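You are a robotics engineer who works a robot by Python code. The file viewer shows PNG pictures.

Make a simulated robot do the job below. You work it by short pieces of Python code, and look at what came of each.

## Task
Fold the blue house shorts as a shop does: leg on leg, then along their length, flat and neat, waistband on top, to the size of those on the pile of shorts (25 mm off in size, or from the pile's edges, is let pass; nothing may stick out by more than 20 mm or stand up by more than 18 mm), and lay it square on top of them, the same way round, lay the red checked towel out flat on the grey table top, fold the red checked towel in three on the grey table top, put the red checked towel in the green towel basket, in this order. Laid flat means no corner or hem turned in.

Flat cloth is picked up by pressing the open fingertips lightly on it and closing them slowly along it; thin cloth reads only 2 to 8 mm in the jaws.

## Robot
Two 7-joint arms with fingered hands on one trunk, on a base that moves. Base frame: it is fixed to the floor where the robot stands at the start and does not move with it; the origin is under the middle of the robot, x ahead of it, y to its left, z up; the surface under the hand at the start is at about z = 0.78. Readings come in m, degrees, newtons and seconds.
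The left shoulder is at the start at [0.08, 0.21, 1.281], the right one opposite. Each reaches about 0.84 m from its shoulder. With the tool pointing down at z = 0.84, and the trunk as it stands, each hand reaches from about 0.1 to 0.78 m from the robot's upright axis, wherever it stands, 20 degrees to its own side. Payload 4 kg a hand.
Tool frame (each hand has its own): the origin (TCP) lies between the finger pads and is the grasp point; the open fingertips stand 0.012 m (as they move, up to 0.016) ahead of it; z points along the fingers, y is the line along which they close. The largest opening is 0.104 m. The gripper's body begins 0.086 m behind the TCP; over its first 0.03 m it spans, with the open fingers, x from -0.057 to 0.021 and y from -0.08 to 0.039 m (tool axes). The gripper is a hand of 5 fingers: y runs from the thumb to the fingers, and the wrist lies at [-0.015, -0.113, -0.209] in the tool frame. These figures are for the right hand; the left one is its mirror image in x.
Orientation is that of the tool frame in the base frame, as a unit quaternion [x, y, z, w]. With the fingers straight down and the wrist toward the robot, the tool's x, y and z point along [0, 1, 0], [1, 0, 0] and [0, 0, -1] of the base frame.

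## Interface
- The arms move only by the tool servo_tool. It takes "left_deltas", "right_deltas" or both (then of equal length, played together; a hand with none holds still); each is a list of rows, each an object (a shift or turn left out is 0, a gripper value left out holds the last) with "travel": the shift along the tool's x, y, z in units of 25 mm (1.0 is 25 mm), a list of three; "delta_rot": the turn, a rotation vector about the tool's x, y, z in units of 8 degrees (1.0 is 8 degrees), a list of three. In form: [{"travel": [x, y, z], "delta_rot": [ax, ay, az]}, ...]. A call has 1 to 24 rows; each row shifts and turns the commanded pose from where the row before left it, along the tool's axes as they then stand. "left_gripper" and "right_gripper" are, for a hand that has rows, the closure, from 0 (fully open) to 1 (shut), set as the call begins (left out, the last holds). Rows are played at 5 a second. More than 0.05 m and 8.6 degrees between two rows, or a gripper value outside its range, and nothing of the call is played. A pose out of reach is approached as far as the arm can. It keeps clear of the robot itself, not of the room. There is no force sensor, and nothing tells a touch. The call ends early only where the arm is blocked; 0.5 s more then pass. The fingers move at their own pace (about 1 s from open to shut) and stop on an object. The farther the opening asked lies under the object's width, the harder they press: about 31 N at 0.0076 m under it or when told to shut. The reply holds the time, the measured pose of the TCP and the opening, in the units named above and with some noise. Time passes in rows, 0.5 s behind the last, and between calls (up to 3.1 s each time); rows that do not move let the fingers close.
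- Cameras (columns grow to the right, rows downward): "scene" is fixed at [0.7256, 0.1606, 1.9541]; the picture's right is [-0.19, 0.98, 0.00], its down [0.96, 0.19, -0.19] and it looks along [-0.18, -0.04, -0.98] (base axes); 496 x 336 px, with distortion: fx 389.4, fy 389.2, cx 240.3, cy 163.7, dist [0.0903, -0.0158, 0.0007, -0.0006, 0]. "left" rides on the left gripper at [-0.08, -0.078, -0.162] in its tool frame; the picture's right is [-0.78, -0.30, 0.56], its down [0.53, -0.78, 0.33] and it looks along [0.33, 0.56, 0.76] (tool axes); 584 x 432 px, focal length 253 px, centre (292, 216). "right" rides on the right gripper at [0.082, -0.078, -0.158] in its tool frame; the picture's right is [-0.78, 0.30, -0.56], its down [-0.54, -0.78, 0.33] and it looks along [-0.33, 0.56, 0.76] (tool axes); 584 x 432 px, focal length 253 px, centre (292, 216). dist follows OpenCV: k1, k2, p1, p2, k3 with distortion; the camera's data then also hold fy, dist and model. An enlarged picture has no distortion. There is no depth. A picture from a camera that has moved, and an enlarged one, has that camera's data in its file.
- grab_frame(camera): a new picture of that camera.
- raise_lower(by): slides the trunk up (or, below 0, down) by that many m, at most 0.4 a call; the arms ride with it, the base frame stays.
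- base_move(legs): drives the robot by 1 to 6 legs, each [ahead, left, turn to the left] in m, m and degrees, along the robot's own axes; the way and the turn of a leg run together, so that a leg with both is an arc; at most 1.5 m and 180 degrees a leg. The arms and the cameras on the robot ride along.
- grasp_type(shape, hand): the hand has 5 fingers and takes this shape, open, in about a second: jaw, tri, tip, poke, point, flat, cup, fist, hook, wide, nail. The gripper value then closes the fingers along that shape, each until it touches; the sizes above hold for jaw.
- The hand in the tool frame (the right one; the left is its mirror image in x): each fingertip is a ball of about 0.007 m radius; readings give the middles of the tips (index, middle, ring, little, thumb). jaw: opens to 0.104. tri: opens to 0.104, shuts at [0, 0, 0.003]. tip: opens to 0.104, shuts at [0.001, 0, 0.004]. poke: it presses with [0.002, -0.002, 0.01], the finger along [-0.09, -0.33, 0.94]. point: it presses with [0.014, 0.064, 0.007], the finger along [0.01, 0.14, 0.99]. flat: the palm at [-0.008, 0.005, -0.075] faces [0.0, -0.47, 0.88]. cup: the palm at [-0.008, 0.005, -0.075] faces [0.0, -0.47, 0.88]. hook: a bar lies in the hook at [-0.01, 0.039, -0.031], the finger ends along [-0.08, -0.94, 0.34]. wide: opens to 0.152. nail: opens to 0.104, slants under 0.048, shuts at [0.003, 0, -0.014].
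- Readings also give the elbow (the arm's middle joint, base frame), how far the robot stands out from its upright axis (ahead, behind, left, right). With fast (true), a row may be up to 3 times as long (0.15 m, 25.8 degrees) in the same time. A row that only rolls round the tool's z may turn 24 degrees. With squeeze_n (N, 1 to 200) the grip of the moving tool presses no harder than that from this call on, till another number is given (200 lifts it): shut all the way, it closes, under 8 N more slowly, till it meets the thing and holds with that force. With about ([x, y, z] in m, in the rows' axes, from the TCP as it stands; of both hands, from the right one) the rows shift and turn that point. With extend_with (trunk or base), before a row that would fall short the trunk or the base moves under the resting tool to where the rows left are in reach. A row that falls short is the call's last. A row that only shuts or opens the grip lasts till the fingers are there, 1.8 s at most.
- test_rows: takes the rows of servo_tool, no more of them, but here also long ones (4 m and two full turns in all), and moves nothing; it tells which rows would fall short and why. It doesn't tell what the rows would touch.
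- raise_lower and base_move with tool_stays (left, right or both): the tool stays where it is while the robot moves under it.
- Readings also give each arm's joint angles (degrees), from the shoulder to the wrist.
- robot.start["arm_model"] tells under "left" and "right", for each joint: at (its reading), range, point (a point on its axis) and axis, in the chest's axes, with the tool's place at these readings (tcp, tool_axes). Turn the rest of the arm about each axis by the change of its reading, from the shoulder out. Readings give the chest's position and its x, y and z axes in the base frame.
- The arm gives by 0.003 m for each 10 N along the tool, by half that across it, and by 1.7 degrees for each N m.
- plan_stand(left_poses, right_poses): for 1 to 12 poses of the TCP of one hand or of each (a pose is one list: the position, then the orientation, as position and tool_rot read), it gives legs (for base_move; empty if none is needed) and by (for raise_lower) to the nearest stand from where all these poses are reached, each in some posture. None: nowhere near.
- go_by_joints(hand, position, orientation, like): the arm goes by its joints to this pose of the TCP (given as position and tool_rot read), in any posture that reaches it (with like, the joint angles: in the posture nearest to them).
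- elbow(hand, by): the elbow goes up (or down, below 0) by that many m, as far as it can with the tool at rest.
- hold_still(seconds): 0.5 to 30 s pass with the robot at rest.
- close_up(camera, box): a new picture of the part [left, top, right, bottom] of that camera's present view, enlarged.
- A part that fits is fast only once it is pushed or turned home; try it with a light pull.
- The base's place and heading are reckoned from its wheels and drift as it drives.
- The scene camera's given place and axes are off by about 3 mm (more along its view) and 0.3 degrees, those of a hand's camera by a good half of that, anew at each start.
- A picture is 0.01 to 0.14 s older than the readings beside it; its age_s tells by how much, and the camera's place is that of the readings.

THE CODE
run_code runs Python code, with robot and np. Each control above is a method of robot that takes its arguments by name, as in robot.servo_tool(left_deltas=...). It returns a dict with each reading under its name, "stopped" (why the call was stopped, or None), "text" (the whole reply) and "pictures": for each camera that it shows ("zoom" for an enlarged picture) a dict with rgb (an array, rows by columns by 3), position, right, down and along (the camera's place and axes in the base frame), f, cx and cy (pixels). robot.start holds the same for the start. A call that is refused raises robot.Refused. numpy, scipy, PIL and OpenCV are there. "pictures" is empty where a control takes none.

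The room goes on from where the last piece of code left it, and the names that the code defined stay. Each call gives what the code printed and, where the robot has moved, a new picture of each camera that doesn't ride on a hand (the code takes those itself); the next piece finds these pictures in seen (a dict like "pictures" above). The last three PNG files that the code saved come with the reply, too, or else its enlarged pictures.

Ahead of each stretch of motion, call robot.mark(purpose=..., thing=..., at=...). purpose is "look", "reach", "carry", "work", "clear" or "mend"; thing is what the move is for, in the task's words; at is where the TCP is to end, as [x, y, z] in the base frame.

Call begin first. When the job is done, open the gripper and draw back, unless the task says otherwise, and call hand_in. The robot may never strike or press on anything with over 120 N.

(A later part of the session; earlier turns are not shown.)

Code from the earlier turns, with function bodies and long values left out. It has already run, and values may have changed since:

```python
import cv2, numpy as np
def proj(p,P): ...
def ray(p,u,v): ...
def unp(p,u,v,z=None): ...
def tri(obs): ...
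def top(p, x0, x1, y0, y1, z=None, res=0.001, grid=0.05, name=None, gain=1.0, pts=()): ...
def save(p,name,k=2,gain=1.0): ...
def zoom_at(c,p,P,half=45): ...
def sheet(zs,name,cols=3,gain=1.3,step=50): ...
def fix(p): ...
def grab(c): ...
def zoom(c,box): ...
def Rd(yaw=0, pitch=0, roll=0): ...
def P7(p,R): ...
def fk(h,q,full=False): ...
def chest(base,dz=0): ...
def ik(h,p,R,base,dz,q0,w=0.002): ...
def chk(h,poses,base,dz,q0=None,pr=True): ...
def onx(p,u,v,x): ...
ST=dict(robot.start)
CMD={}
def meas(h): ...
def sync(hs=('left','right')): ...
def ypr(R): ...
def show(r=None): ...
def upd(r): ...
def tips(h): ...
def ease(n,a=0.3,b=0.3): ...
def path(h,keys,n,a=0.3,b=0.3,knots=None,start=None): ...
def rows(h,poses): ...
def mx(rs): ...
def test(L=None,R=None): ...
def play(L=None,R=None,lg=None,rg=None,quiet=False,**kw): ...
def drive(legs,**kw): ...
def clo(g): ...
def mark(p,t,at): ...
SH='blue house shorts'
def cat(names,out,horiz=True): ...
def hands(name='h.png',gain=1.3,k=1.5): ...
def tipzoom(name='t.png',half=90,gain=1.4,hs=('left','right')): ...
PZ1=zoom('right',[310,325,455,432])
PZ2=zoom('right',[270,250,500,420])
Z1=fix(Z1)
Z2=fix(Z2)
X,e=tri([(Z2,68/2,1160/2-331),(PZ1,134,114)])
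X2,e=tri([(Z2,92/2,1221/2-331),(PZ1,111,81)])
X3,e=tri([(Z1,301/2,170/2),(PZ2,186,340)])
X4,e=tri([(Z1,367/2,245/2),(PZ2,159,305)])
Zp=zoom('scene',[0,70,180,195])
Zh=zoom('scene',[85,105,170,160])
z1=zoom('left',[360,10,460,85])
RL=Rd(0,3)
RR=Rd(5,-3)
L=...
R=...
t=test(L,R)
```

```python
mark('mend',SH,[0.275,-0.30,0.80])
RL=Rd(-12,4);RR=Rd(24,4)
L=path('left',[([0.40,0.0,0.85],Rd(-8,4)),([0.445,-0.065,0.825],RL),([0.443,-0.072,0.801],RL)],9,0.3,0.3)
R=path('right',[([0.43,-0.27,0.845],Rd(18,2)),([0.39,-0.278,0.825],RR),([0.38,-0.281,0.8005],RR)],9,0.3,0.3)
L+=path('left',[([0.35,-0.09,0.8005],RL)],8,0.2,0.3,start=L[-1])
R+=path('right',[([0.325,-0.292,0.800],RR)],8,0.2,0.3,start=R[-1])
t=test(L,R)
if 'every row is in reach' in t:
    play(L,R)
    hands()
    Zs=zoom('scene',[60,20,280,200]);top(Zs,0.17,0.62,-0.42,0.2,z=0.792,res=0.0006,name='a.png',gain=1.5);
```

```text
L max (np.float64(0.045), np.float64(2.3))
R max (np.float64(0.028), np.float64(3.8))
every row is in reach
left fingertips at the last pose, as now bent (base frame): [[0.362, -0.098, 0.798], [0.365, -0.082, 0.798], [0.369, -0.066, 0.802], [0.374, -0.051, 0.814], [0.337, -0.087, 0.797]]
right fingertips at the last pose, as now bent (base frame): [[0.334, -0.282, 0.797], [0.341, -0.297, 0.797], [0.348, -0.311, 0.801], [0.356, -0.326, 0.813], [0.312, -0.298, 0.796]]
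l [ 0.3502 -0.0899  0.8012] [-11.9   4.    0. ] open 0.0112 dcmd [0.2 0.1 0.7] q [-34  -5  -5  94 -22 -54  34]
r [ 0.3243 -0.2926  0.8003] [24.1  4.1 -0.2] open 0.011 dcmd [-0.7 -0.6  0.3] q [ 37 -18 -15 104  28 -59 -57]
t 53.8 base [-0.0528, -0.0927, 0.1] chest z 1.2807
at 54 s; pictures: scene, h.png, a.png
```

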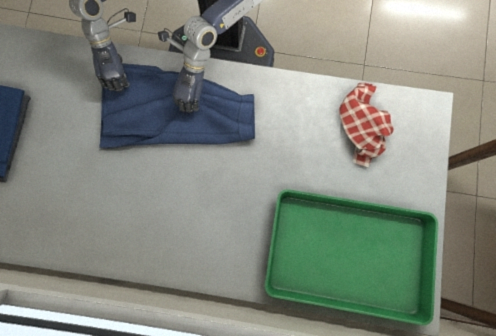

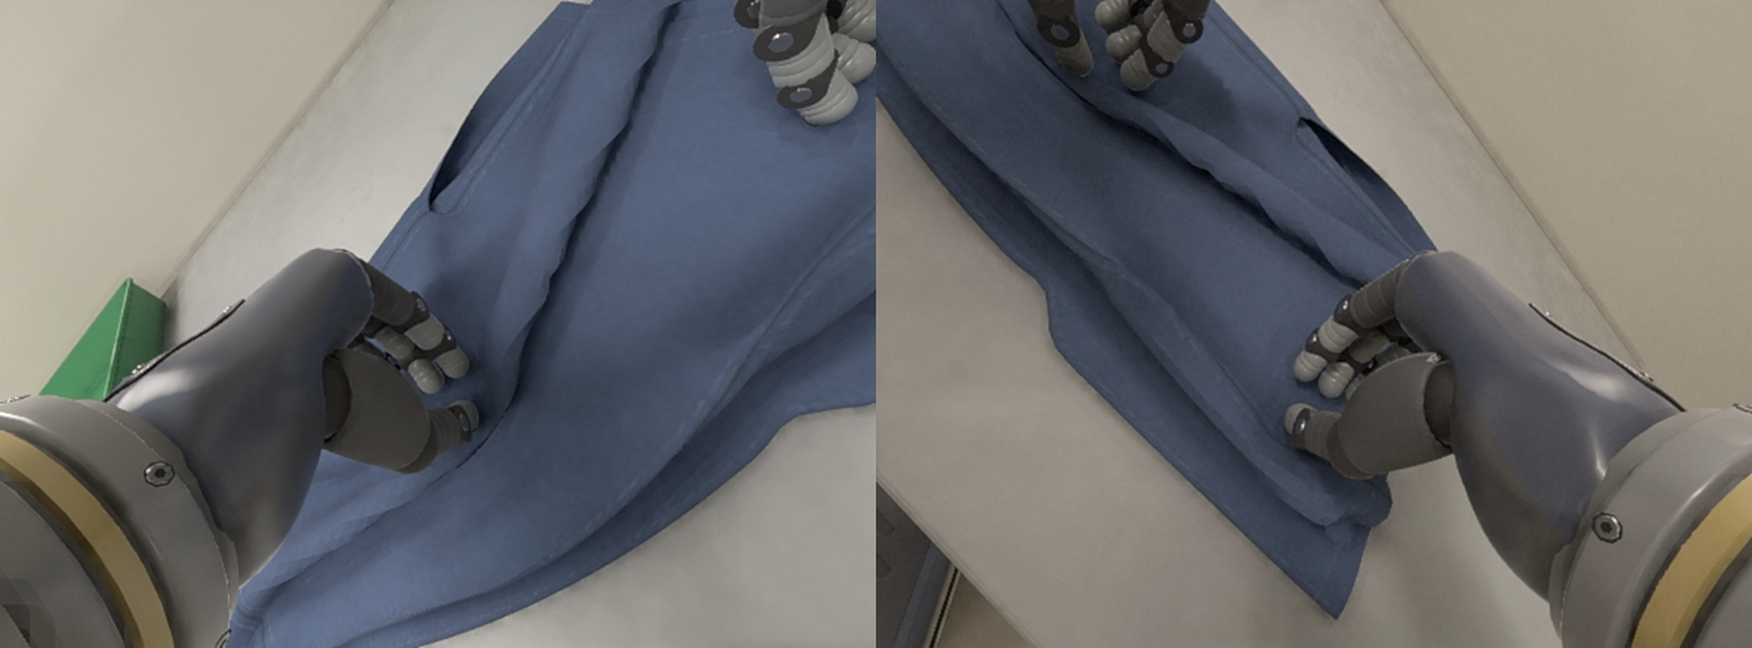

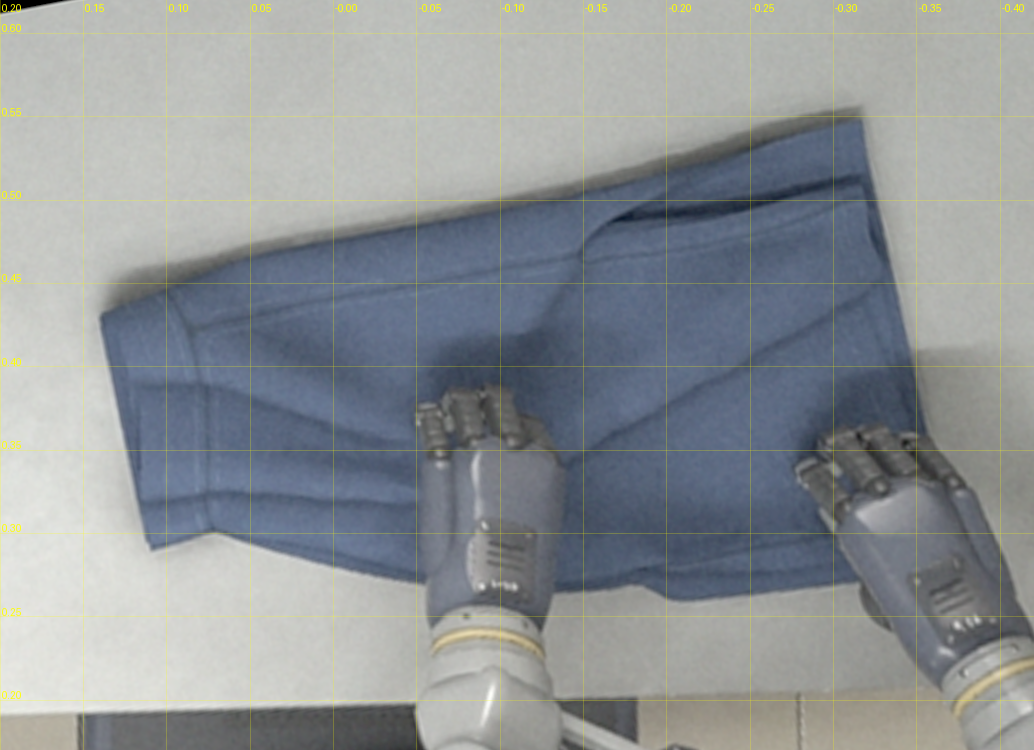

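```python
mark('mend',SH,[0.43,-0.074,0.80])
L=path('left',[([0.425,-0.075,0.8005],RL)],8,0.2,0.3)
play(L,None)
hands()
Zs=zoom('scene',[60,20,280,200]);top(Zs,0.17,0.62,-0.42,0.2,z=0.792,res=0.0006,name='a.png',gain=1.5);
```

```text
l [ 0.4252 -0.075   0.8012] [-11.9   4.    0. ] open 0.011 dcmd [0.2 0.  0.7] q [-28   6   0  85 -14 -51  21]
r [ 0.3244 -0.2927  0.8003] [24.1  4.1 -0.2] open 0.011 dcmd [-0.6 -0.7  0.3] q [ 37 -19 -15 104  28 -59 -57]
t 55.7 base [-0.0528, -0.0927, 0.1] chest z 1.2807
at 56 s; pictures: scene, h.png, a.png
```

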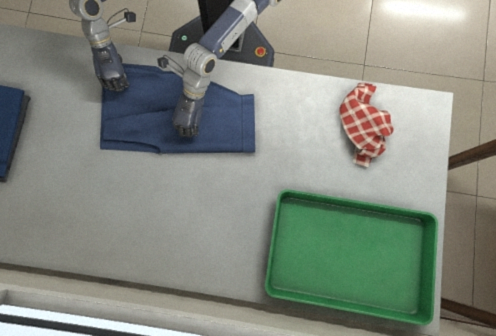

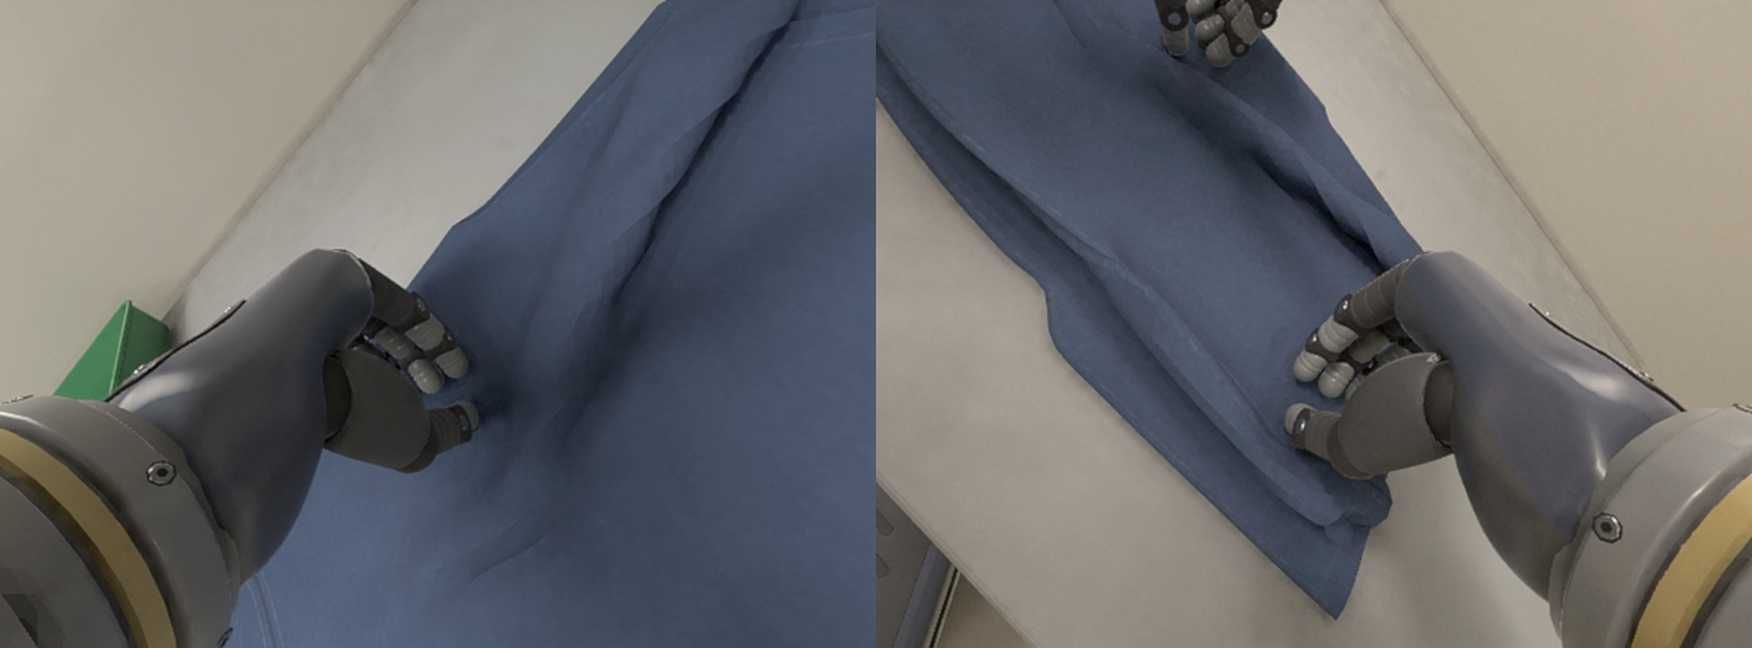

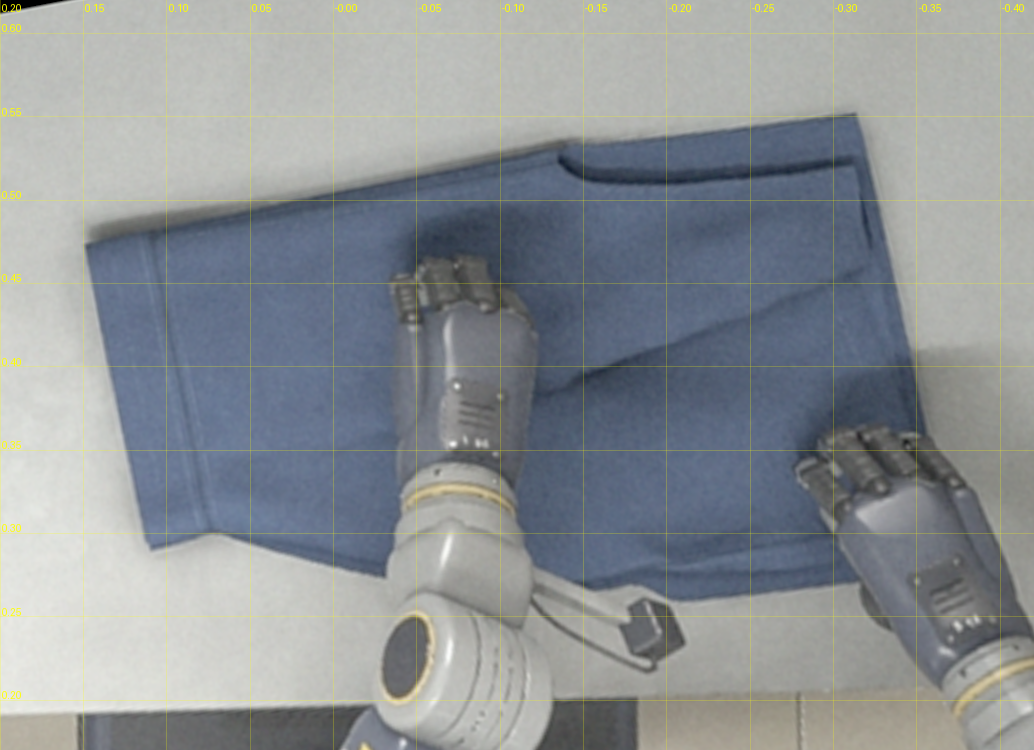

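```python
z5=zoom('scene',[92,95,182,158]);z1=zoom('left',[380,0,584,150])
save({'rgb':z5['rgb']},'a.png',2.4,1.9);save({'rgb':z1['rgb']},'b.png',2,1.8)
z2=zoom('right',[130,40,400,240]);save(z2,'c.png',2,1.8)
```

```text
at 56 s; pictures: a.png, b.png, c.png
```

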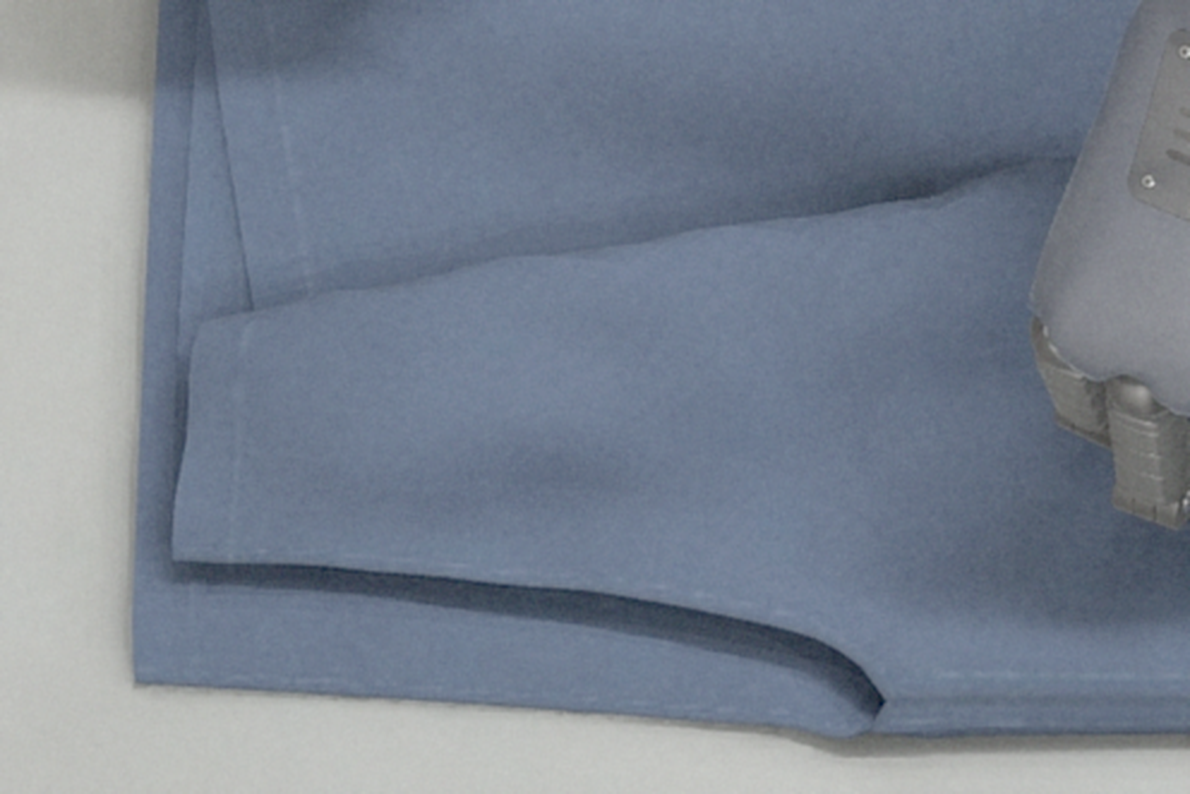

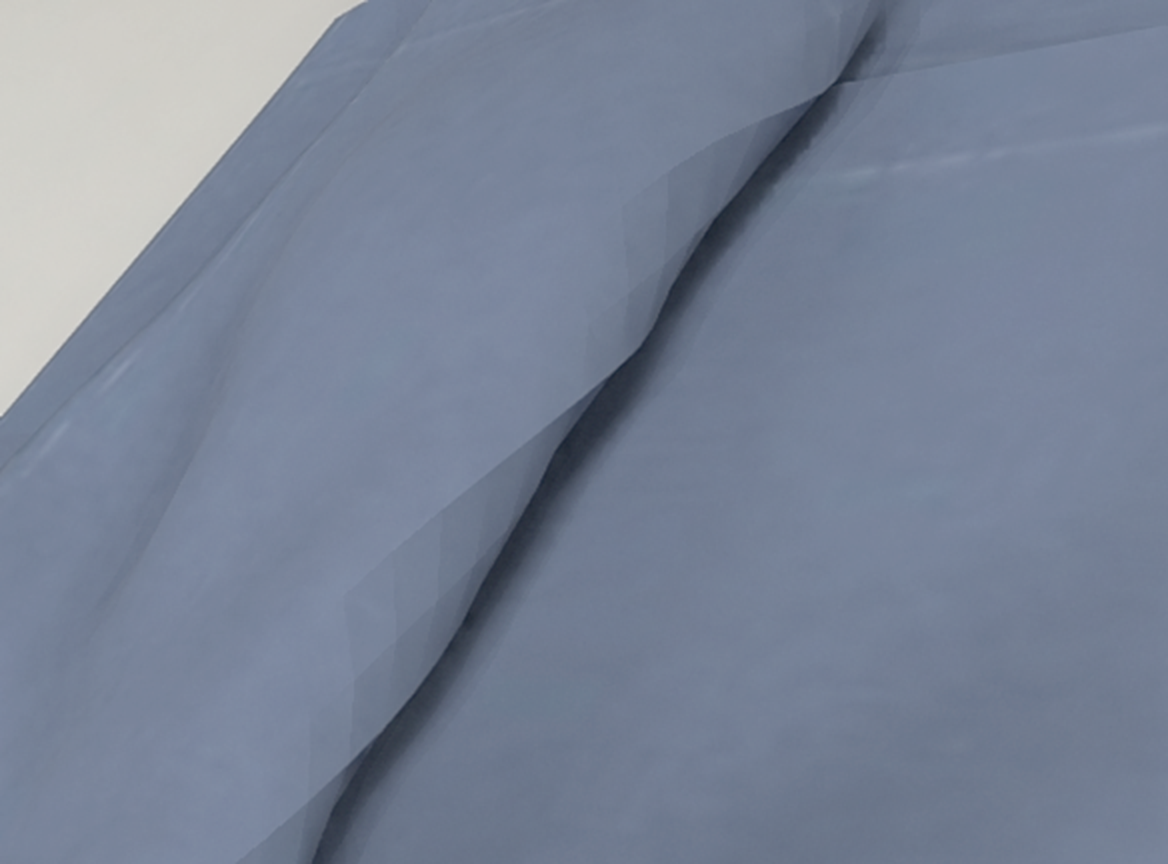

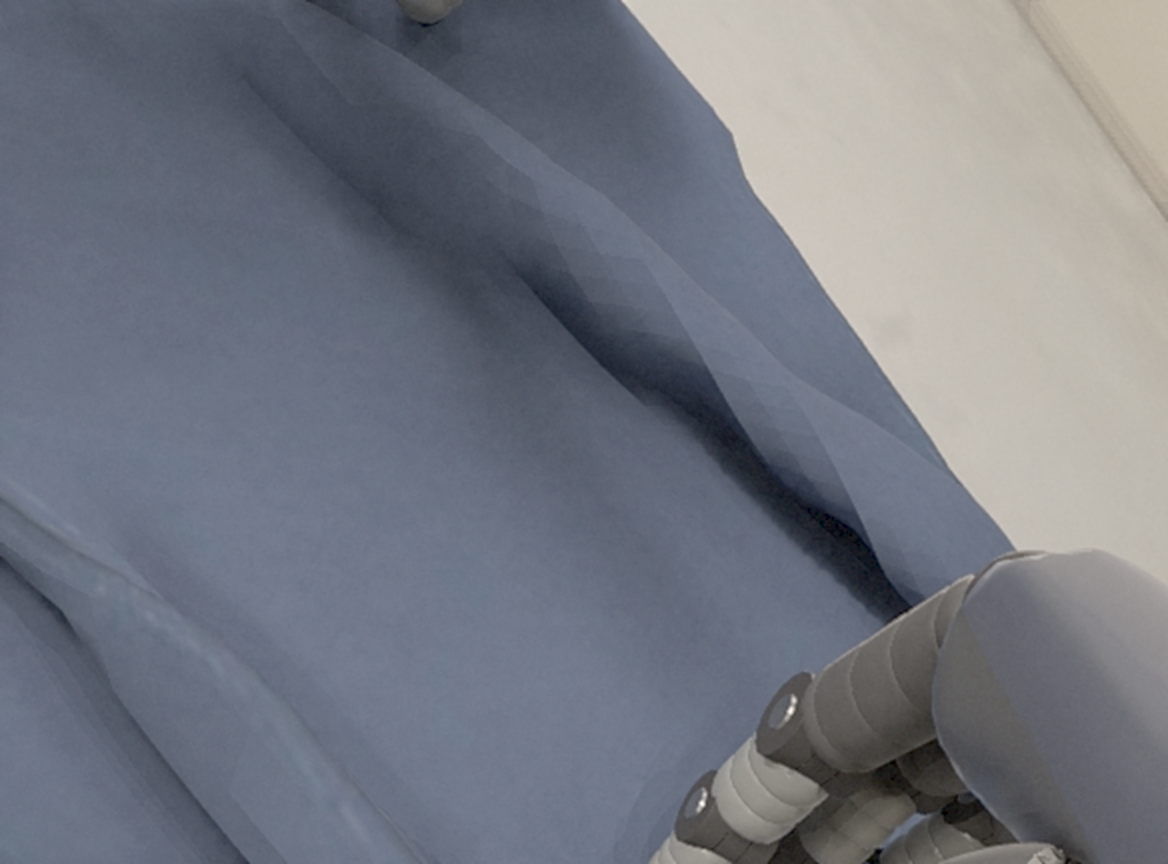

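```python
mark('mend',SH,[0.525,-0.24,0.80])
RL2=Rd(-50,0)
L=path('left',[([0.432,-0.085,0.83],Rd(-16,4)),([0.478,-0.215,0.84],Rd(-45,0)),([0.492,-0.243,0.822],RL2),([0.492,-0.245,0.801],RL2)],11,0.25,0.3)
R=[CMD['right']]*len(L)
L+=path('left',[([0.512,-0.243,0.8005],RL2)],5,0.3,0.3,start=L[-1])
R+=path('right',[([0.298,-0.297,0.7992],RR)],5,0.3,0.3)
t=test(L,R)
if 'every row is in reach' in t:
    play(L,R)
    hands()
    Zs=zoom('scene',[60,20,280,200]);top(Zs,0.17,0.62,-0.42,0.2,z=0.792,res=0.0006,name='a.png',gain=1.5);
```

```text
L max (np.float64(0.031), np.float64(5.8))
R max (np.float64(0.008), np.float64(0.0))
every row is in reach
left fingertips at the last pose, as now bent (base frame): [[0.516, -0.257, 0.798], [0.529, -0.246, 0.798], [0.542, -0.236, 0.802], [0.555, -0.228, 0.814], [0.503, -0.232, 0.799]]
right fingertips at the last pose, as now bent (base frame): [[0.307, -0.287, 0.796], [0.314, -0.302, 0.796], [0.321, -0.316, 0.8], [0.329, -0.331, 0.812], [0.285, -0.303, 0.795]]
l [ 0.5117 -0.2432  0.801 ] [-50.1   0.2   0.2] open 0.011 dcmd [-0.3 -0.2  0.5] q [-31  44  -3  34  17 -44 -25]
r [ 0.2974 -0.298   0.7988] [24.1  4.1 -0.2] open 0.011 dcmd [-0.6 -1.  -0.4] q [ 37 -23 -11 107  31 -60 -62]
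t 59.9 base [-0.0528, -0.0927, 0.1] chest z 1.2796
at 60 s; pictures: scene, h.png, a.png
```

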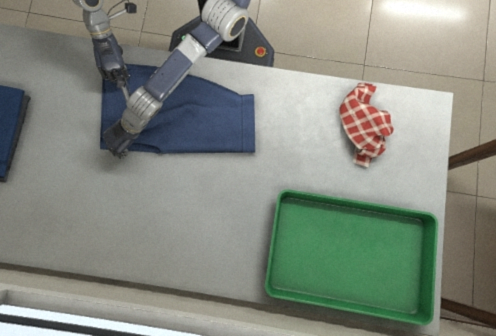

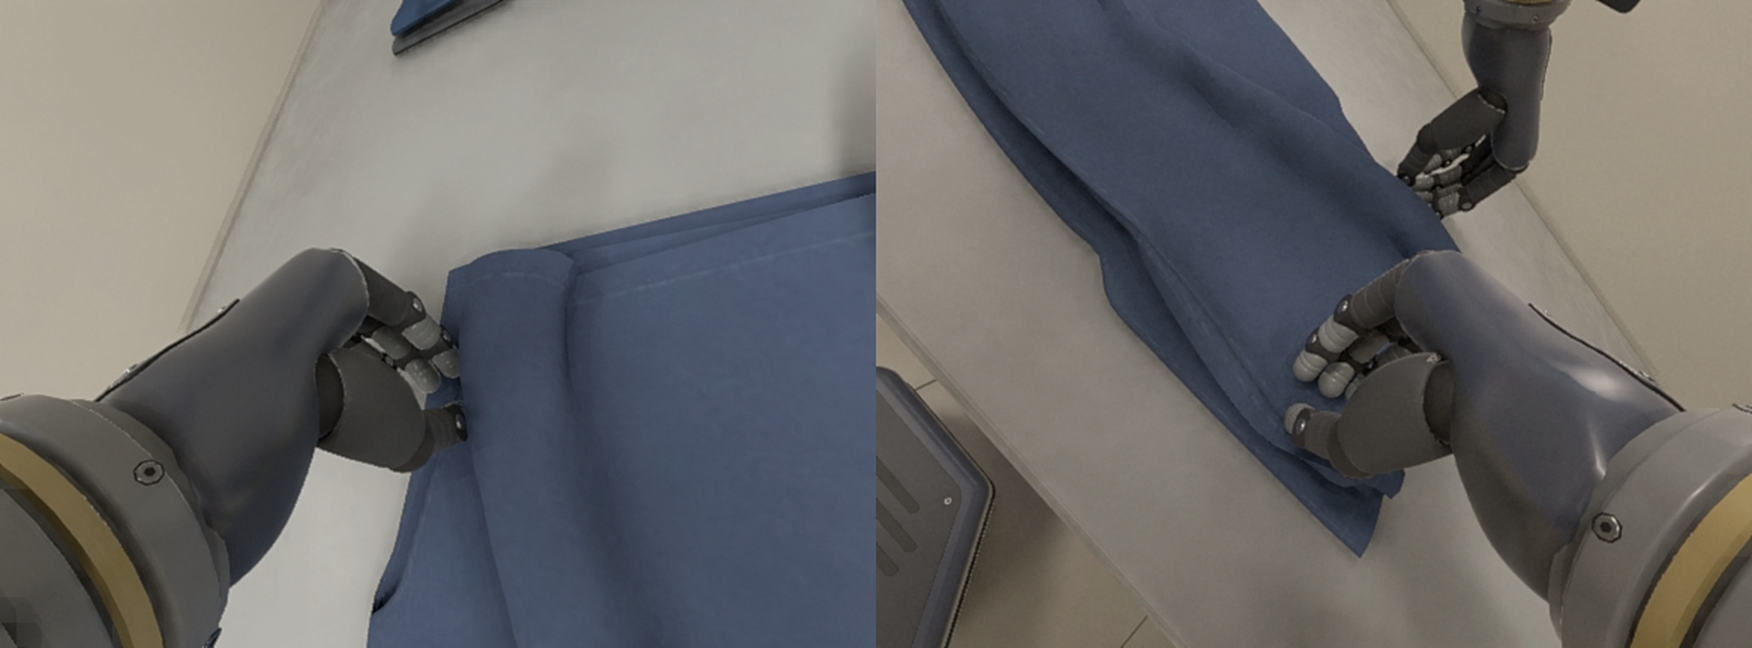

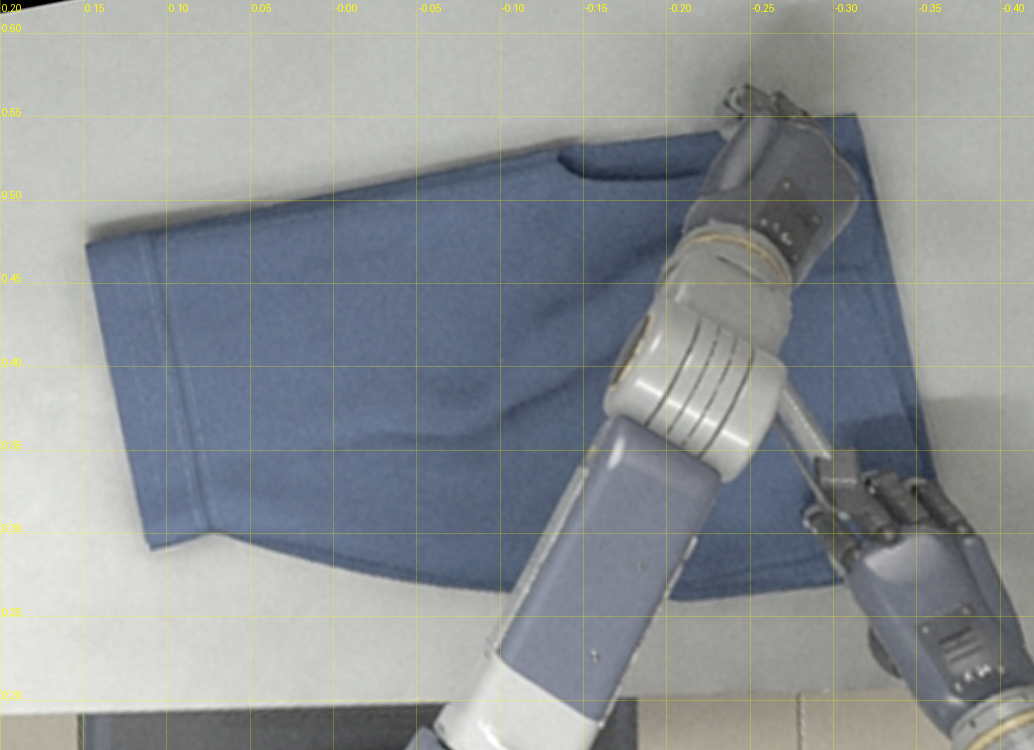

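```python
L=path('left',[([0.529,-0.241,0.7992],RL2)],4,0.3,0.3)
R=path('right',[([0.279,-0.301,0.7985],RR)],4,0.3,0.3)
t=test(L,R)
if 'every row is in reach' in t:
    play(L,R)
    a,b=hands();tipzoom(half=130)
    Zs=zoom('scene',[60,20,280,200]);top(Zs,0.17,0.62,-0.42,0.2,z=0.792,res=0.0006,name='a.png',gain=1.5);
```

```text
L max (np.float64(0.006), np.float64(0.0))
R max (np.float64(0.007), np.float64(0.0))
every row is in reach
left fingertips at the last pose, as now bent (base frame): [[0.533, -0.255, 0.796], [0.546, -0.244, 0.797], [0.559, -0.234, 0.801], [0.572, -0.225, 0.813], [0.52, -0.23, 0.797]]
right fingertips at the last pose, as now bent (base frame): [[0.288, -0.291, 0.795], [0.295, -0.306, 0.795], [0.302, -0.32, 0.799], [0.31, -0.335, 0.812], [0.266, -0.307, 0.794]]
l [ 0.5291 -0.2414  0.8001] [-50.1   0.2   0.2] open 0.011 dcmd [ 0.1 -0.4  0.9] q [-30  48  -3  27  19 -41 -29]
r [ 0.2784 -0.3011  0.7982] [24.1  4.1 -0.2] open 0.011 dcmd [-0.6 -0.1 -0.3] q [ 27 -26  -2 108  35 -58 -62]
t 61.6 base [-0.0528, -0.0927, 0.1] chest z 1.2806
at 62 s; pictures: scene, h.png, t.png, a.png
```

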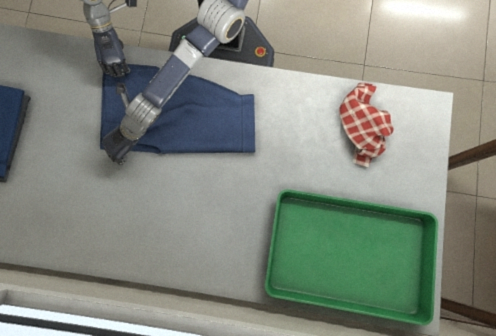

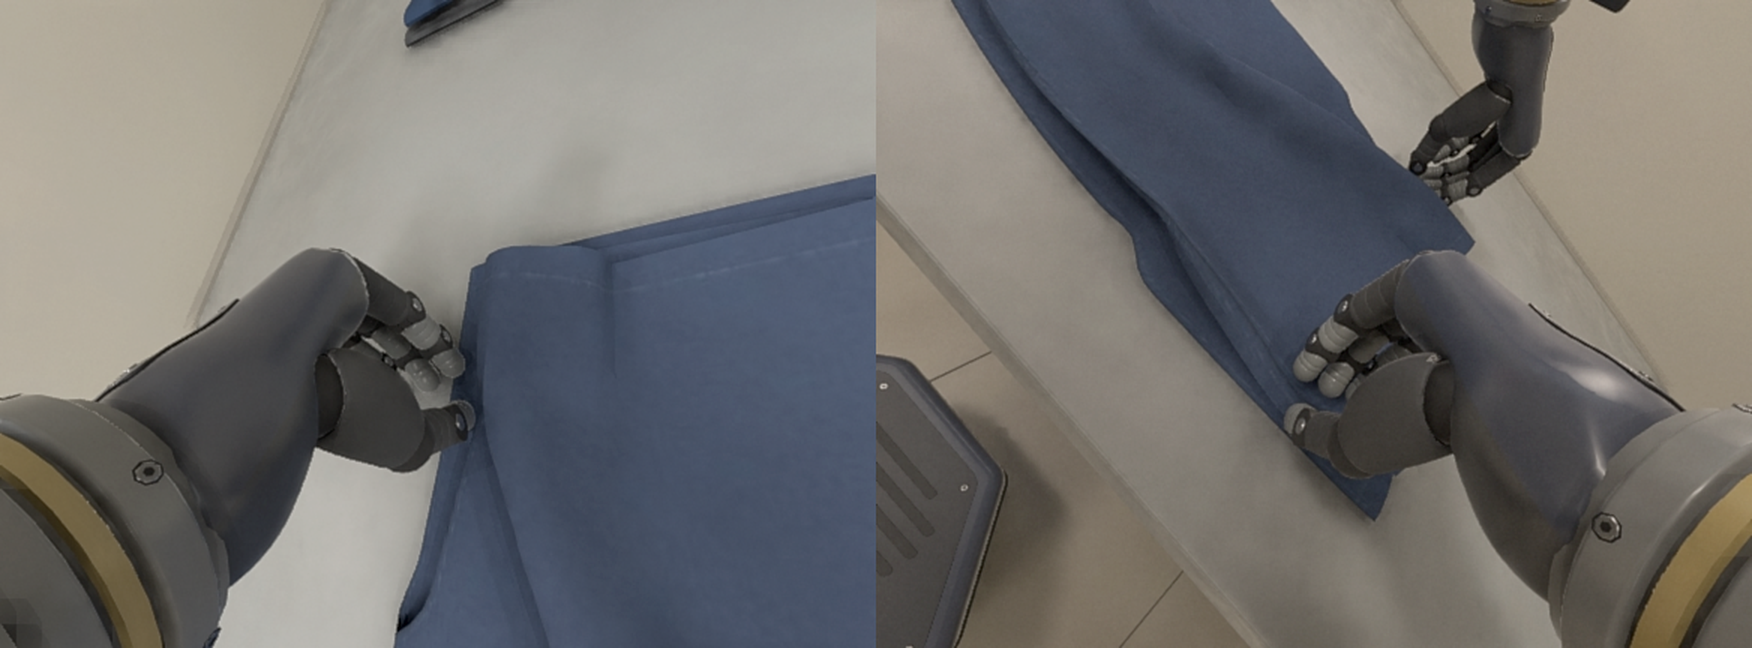

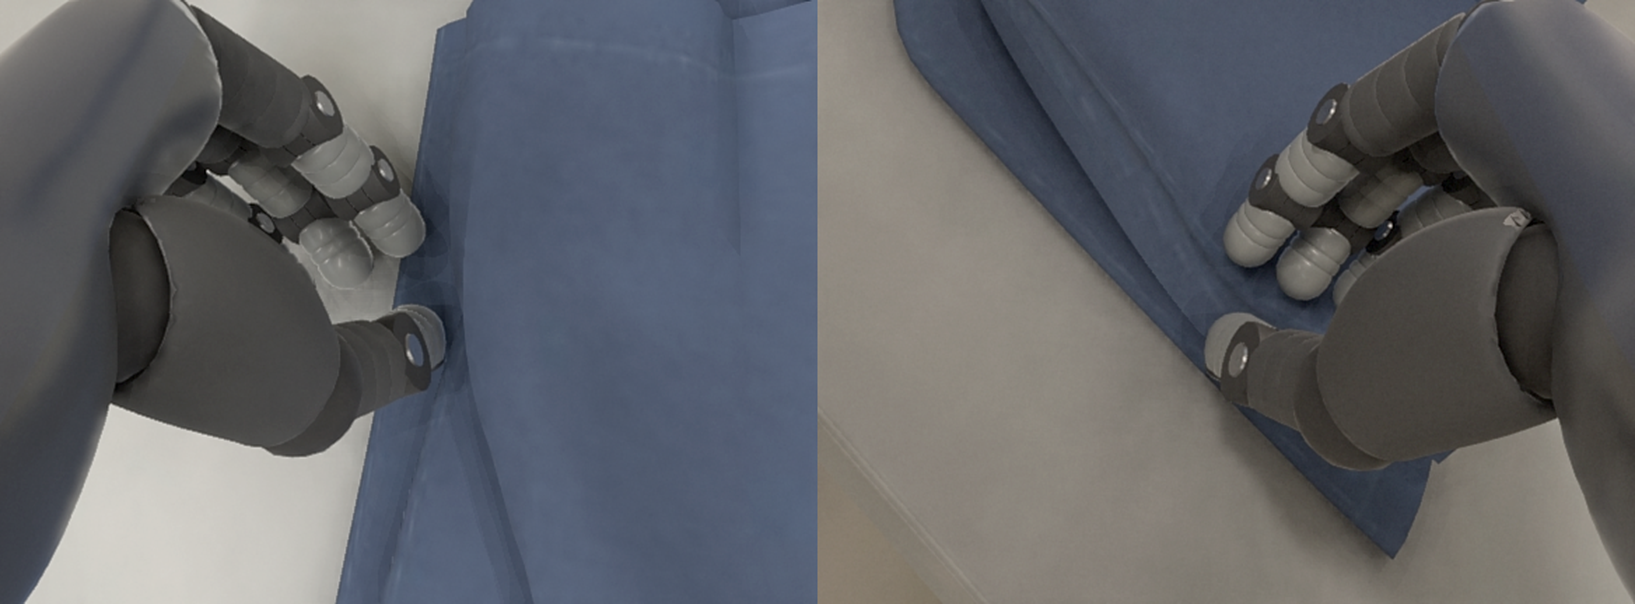

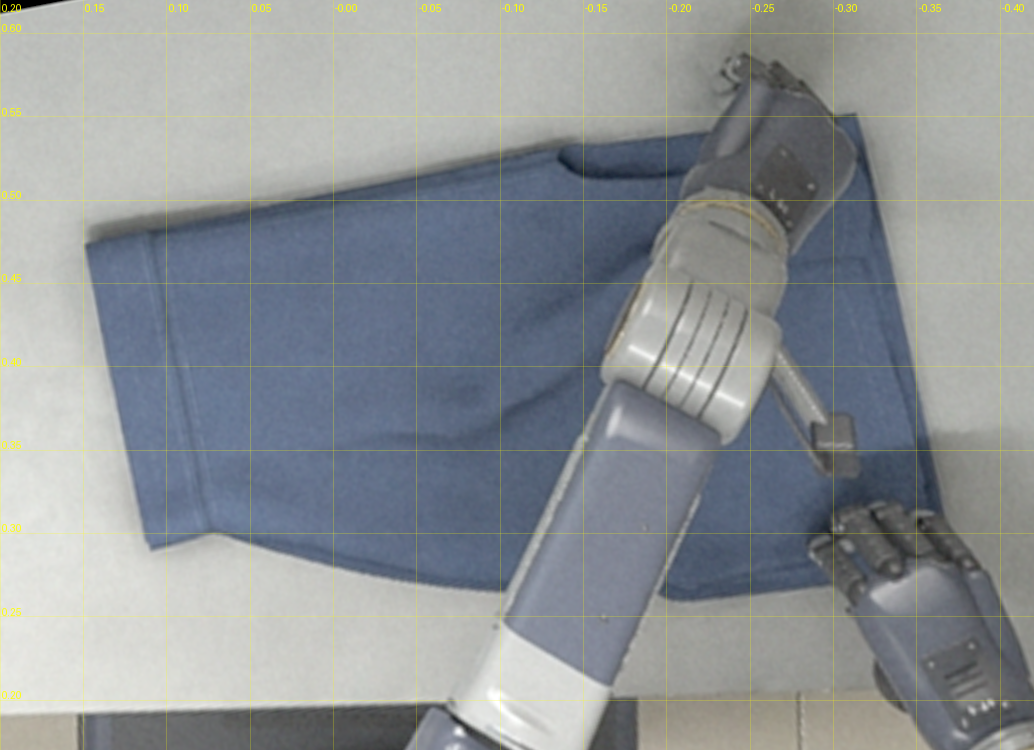

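```python
def zfor(h,R,zc):
    # TCP height at which the lowest fingertip's middle stands at zc
    return zc-R.apply(np.array(ST[h+'_fingertips']))[:,2].min()
RL3=Rd(-50,8);RR3=Rd(24,-10)
zl=zfor('left',RL3,0.7912);zr=zfor('right',RR3,0.7912);print(zl,zr)
L=path('left',[([0.525,-0.2415,zl],RL3)],3,0.3,0.3)
R=path('right',[([0.282,-0.301,zr],RR3)],3,0.3,0.3)
L+=path('left',[([0.541,-0.242,zl],RL3)],5,0.3,0.3,start=L[-1])
R+=path('right',[([0.262,-0.304,zr],RR3)],5,0.3,0.3,start=R[-1])
t=test(L,R)
if 'every row is in reach' in t:
    play(L,R)
    a,b=hands();tipzoom(half=130)
    Zs=zoom('scene',[60,20,280,200]);top(Zs,0.17,0.62,-0.42,0.2,z=0.792,res=0.0006,name='a.png',gain=1.5);
```

```text
0.7969531940049469 0.7972981765464178
L max (np.float64(0.005), np.float64(3.8))
R max (np.float64(0.006), np.float64(6.6))
every row is in reach
left fingertips at the last pose, as now bent (base frame): [[0.545, -0.256, 0.796], [0.558, -0.245, 0.796], [0.571, -0.235, 0.8], [0.583, -0.225, 0.813], [0.532, -0.231, 0.793]]
right fingertips at the last pose, as now bent (base frame): [[0.27, -0.294, 0.791], [0.277, -0.31, 0.791], [0.285, -0.324, 0.795], [0.295, -0.337, 0.806], [0.248, -0.31, 0.797]]
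l [ 0.5405 -0.2418  0.798 ] [-50.2   7.9   0. ] open 0.011 dcmd [-0.5  0.2  1. ] q [-28  45  -1  29  28 -34 -39]
r [ 0.2618 -0.3047  0.7978] [24.1 -9.9 -0.3] open 0.0123 dcmd [-0.2 -0.7  0.5] q [ 25 -22  -8 110  16 -69 -46]
t 63.9 base [-0.0527, -0.0927, 0.1] chest z 1.2806
at 64 s; pictures: scene, h.png, t.png, a.png
```

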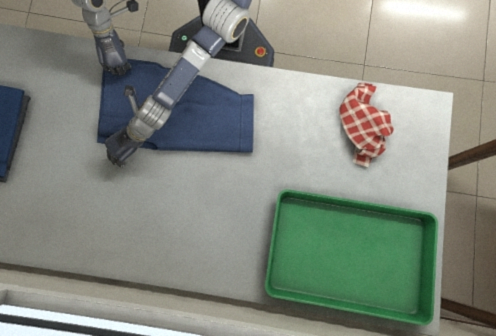

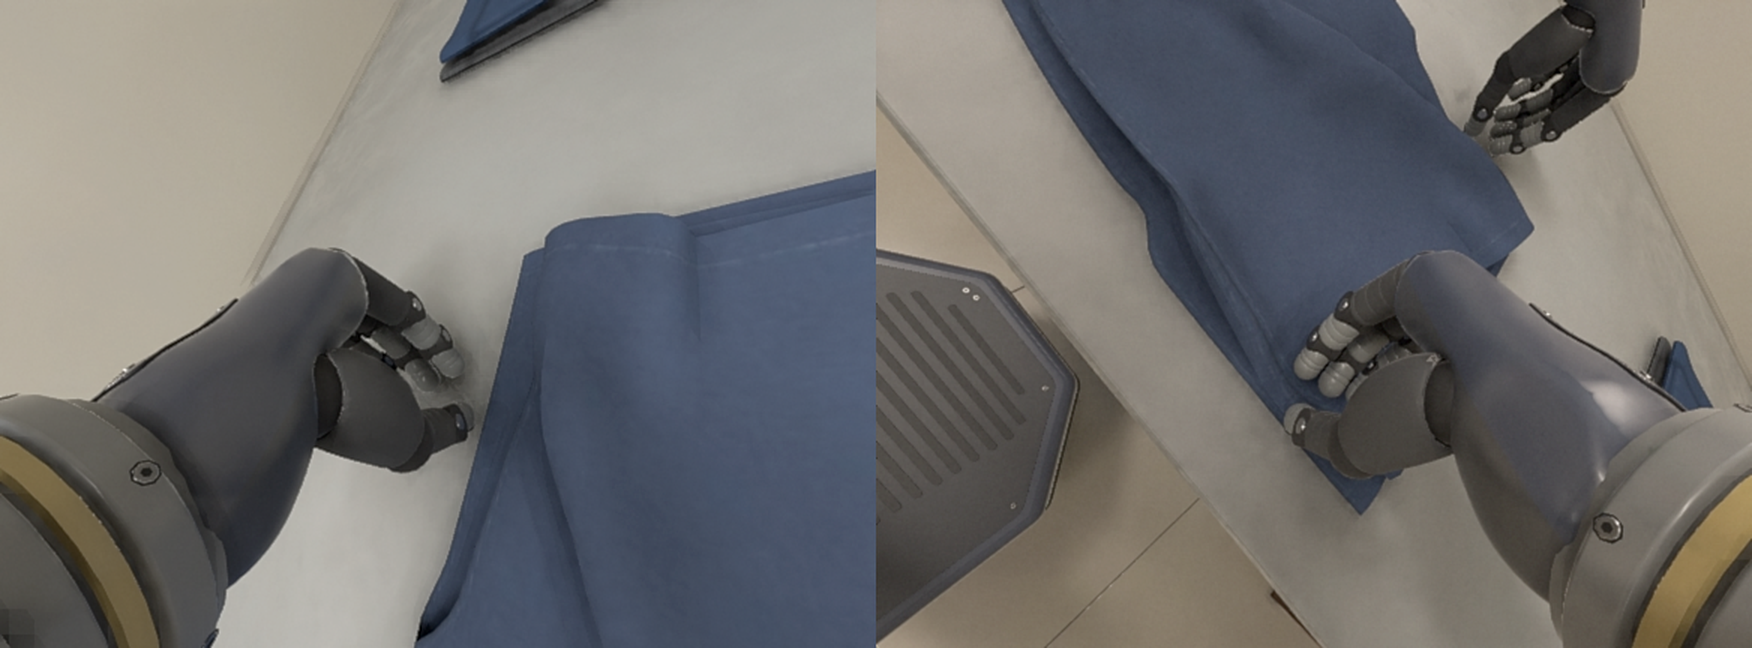

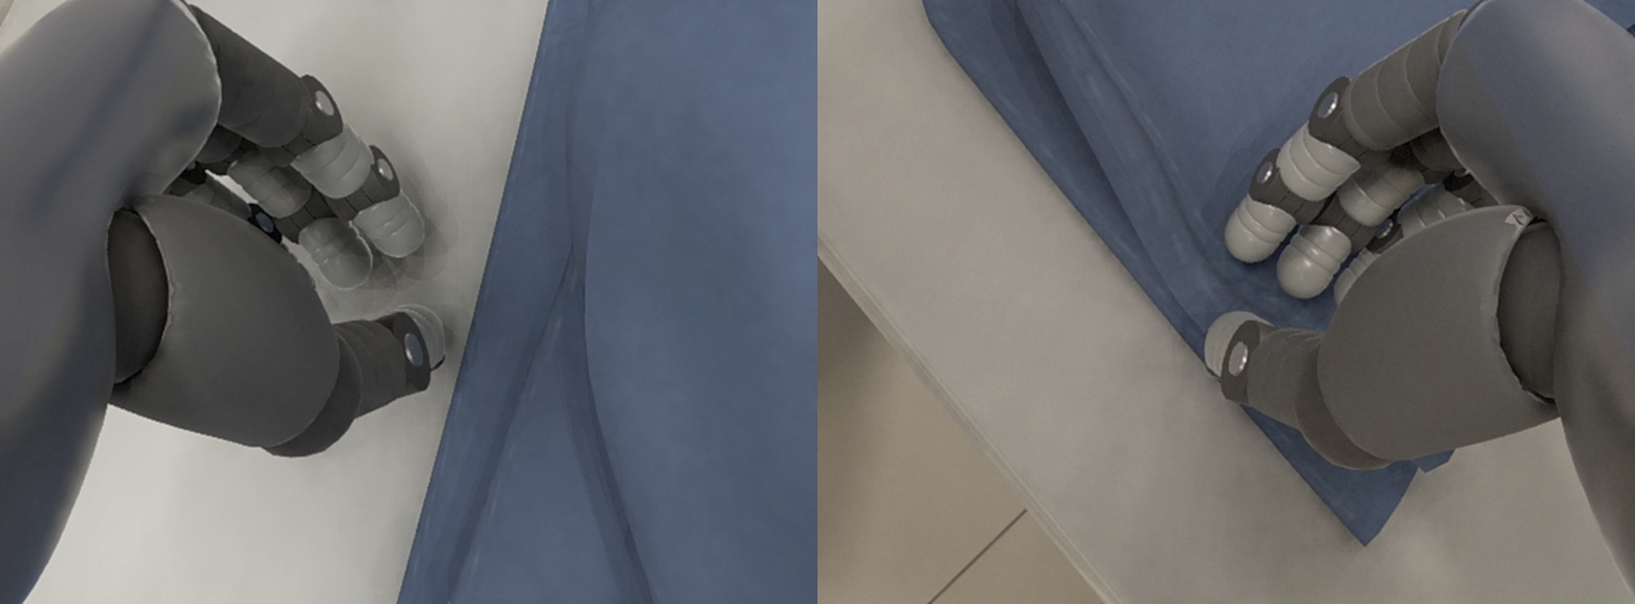

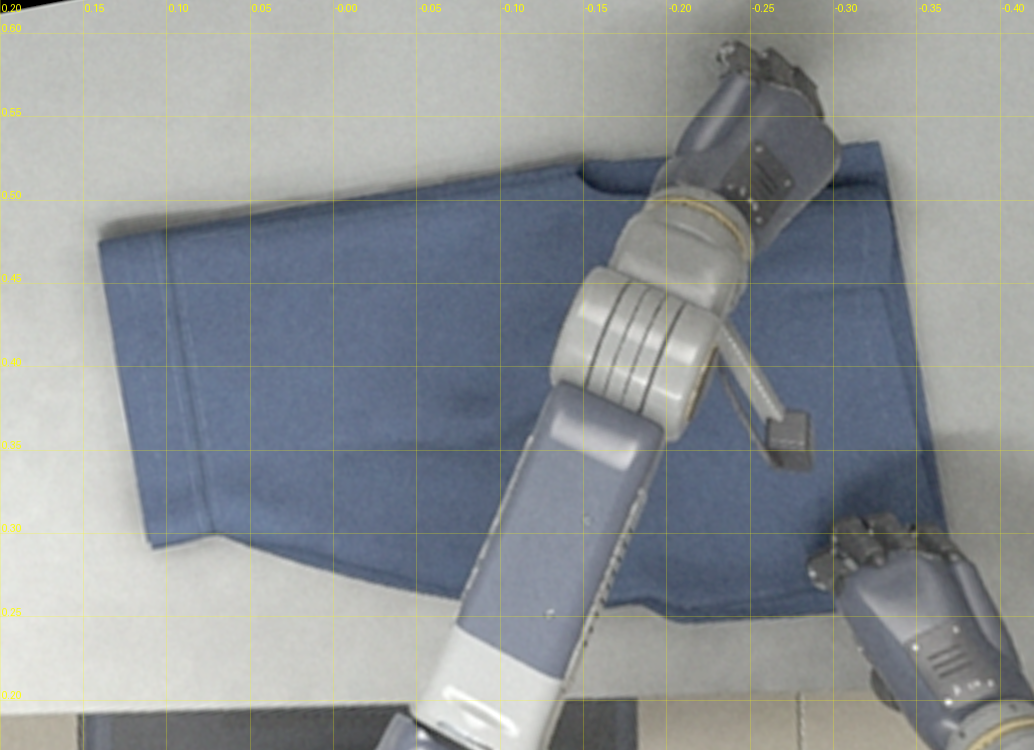

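```python
mark('mend',SH,[0.53,-0.27,0.80])
RL4=Rd(-72,0)
zl=zfor('left',RL4,0.7945);print(zl)
L=path('left',[([0.535,-0.245,0.83],Rd(-54,6)),([0.45,-0.275,0.842],Rd(-70,0)),([0.425,-0.282,0.82],RL4),([0.43,-0.282,zl],RL4)],11,0.25,0.3)
L+=path('left',[([0.512,-0.274,zl],RL4)],8,0.2,0.3,start=L[-1])
R=path('right',[([0.262,-0.304,zr-0.001],RR3)],len(L),0,0,knots=[0,1])
t=test(L,R)
if 'every row is in reach' in t:
    play(L,R)
    a,b=hands();tipzoom(half=130)
    Zs=zoom('scene',[60,20,280,200]);top(Zs,0.17,0.62,-0.42,0.2,z=0.792,res=0.0006,name='a.png',gain=1.5);
```

```text
0.7983
L max (np.float64(0.027), np.float64(4.2))
R max (np.float64(0.0), np.float64(0.0))
every row is in reach
left fingertips at the last pose, as now bent (base frame): [[0.51, -0.288, 0.796], [0.526, -0.282, 0.796], [0.542, -0.278, 0.8], [0.558, -0.275, 0.812], [0.507, -0.26, 0.797]]
right fingertips at the last pose, as now bent (base frame): [[0.27, -0.294, 0.789], [0.277, -0.31, 0.789], [0.285, -0.324, 0.793], [0.295, -0.337, 0.804], [0.248, -0.311, 0.795]]
l [ 0.5112 -0.2736  0.7996] [-71.9   0.2   0.1] open 0.011 dcmd [-0.8  0.4  1.3] q [-31  62  -1   1  39 -40 -66]
r [ 0.2618 -0.3045  0.7972] [24.1 -9.8 -0.3] open 0.0112 dcmd [-0.2 -0.5  0.9] q [ 25 -22  -8 110  16 -69 -46]
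t 68.2 base [-0.0528, -0.0927, 0.1] chest z 1.2806
at 68 s; pictures: scene, h.png, t.png, a.png
```

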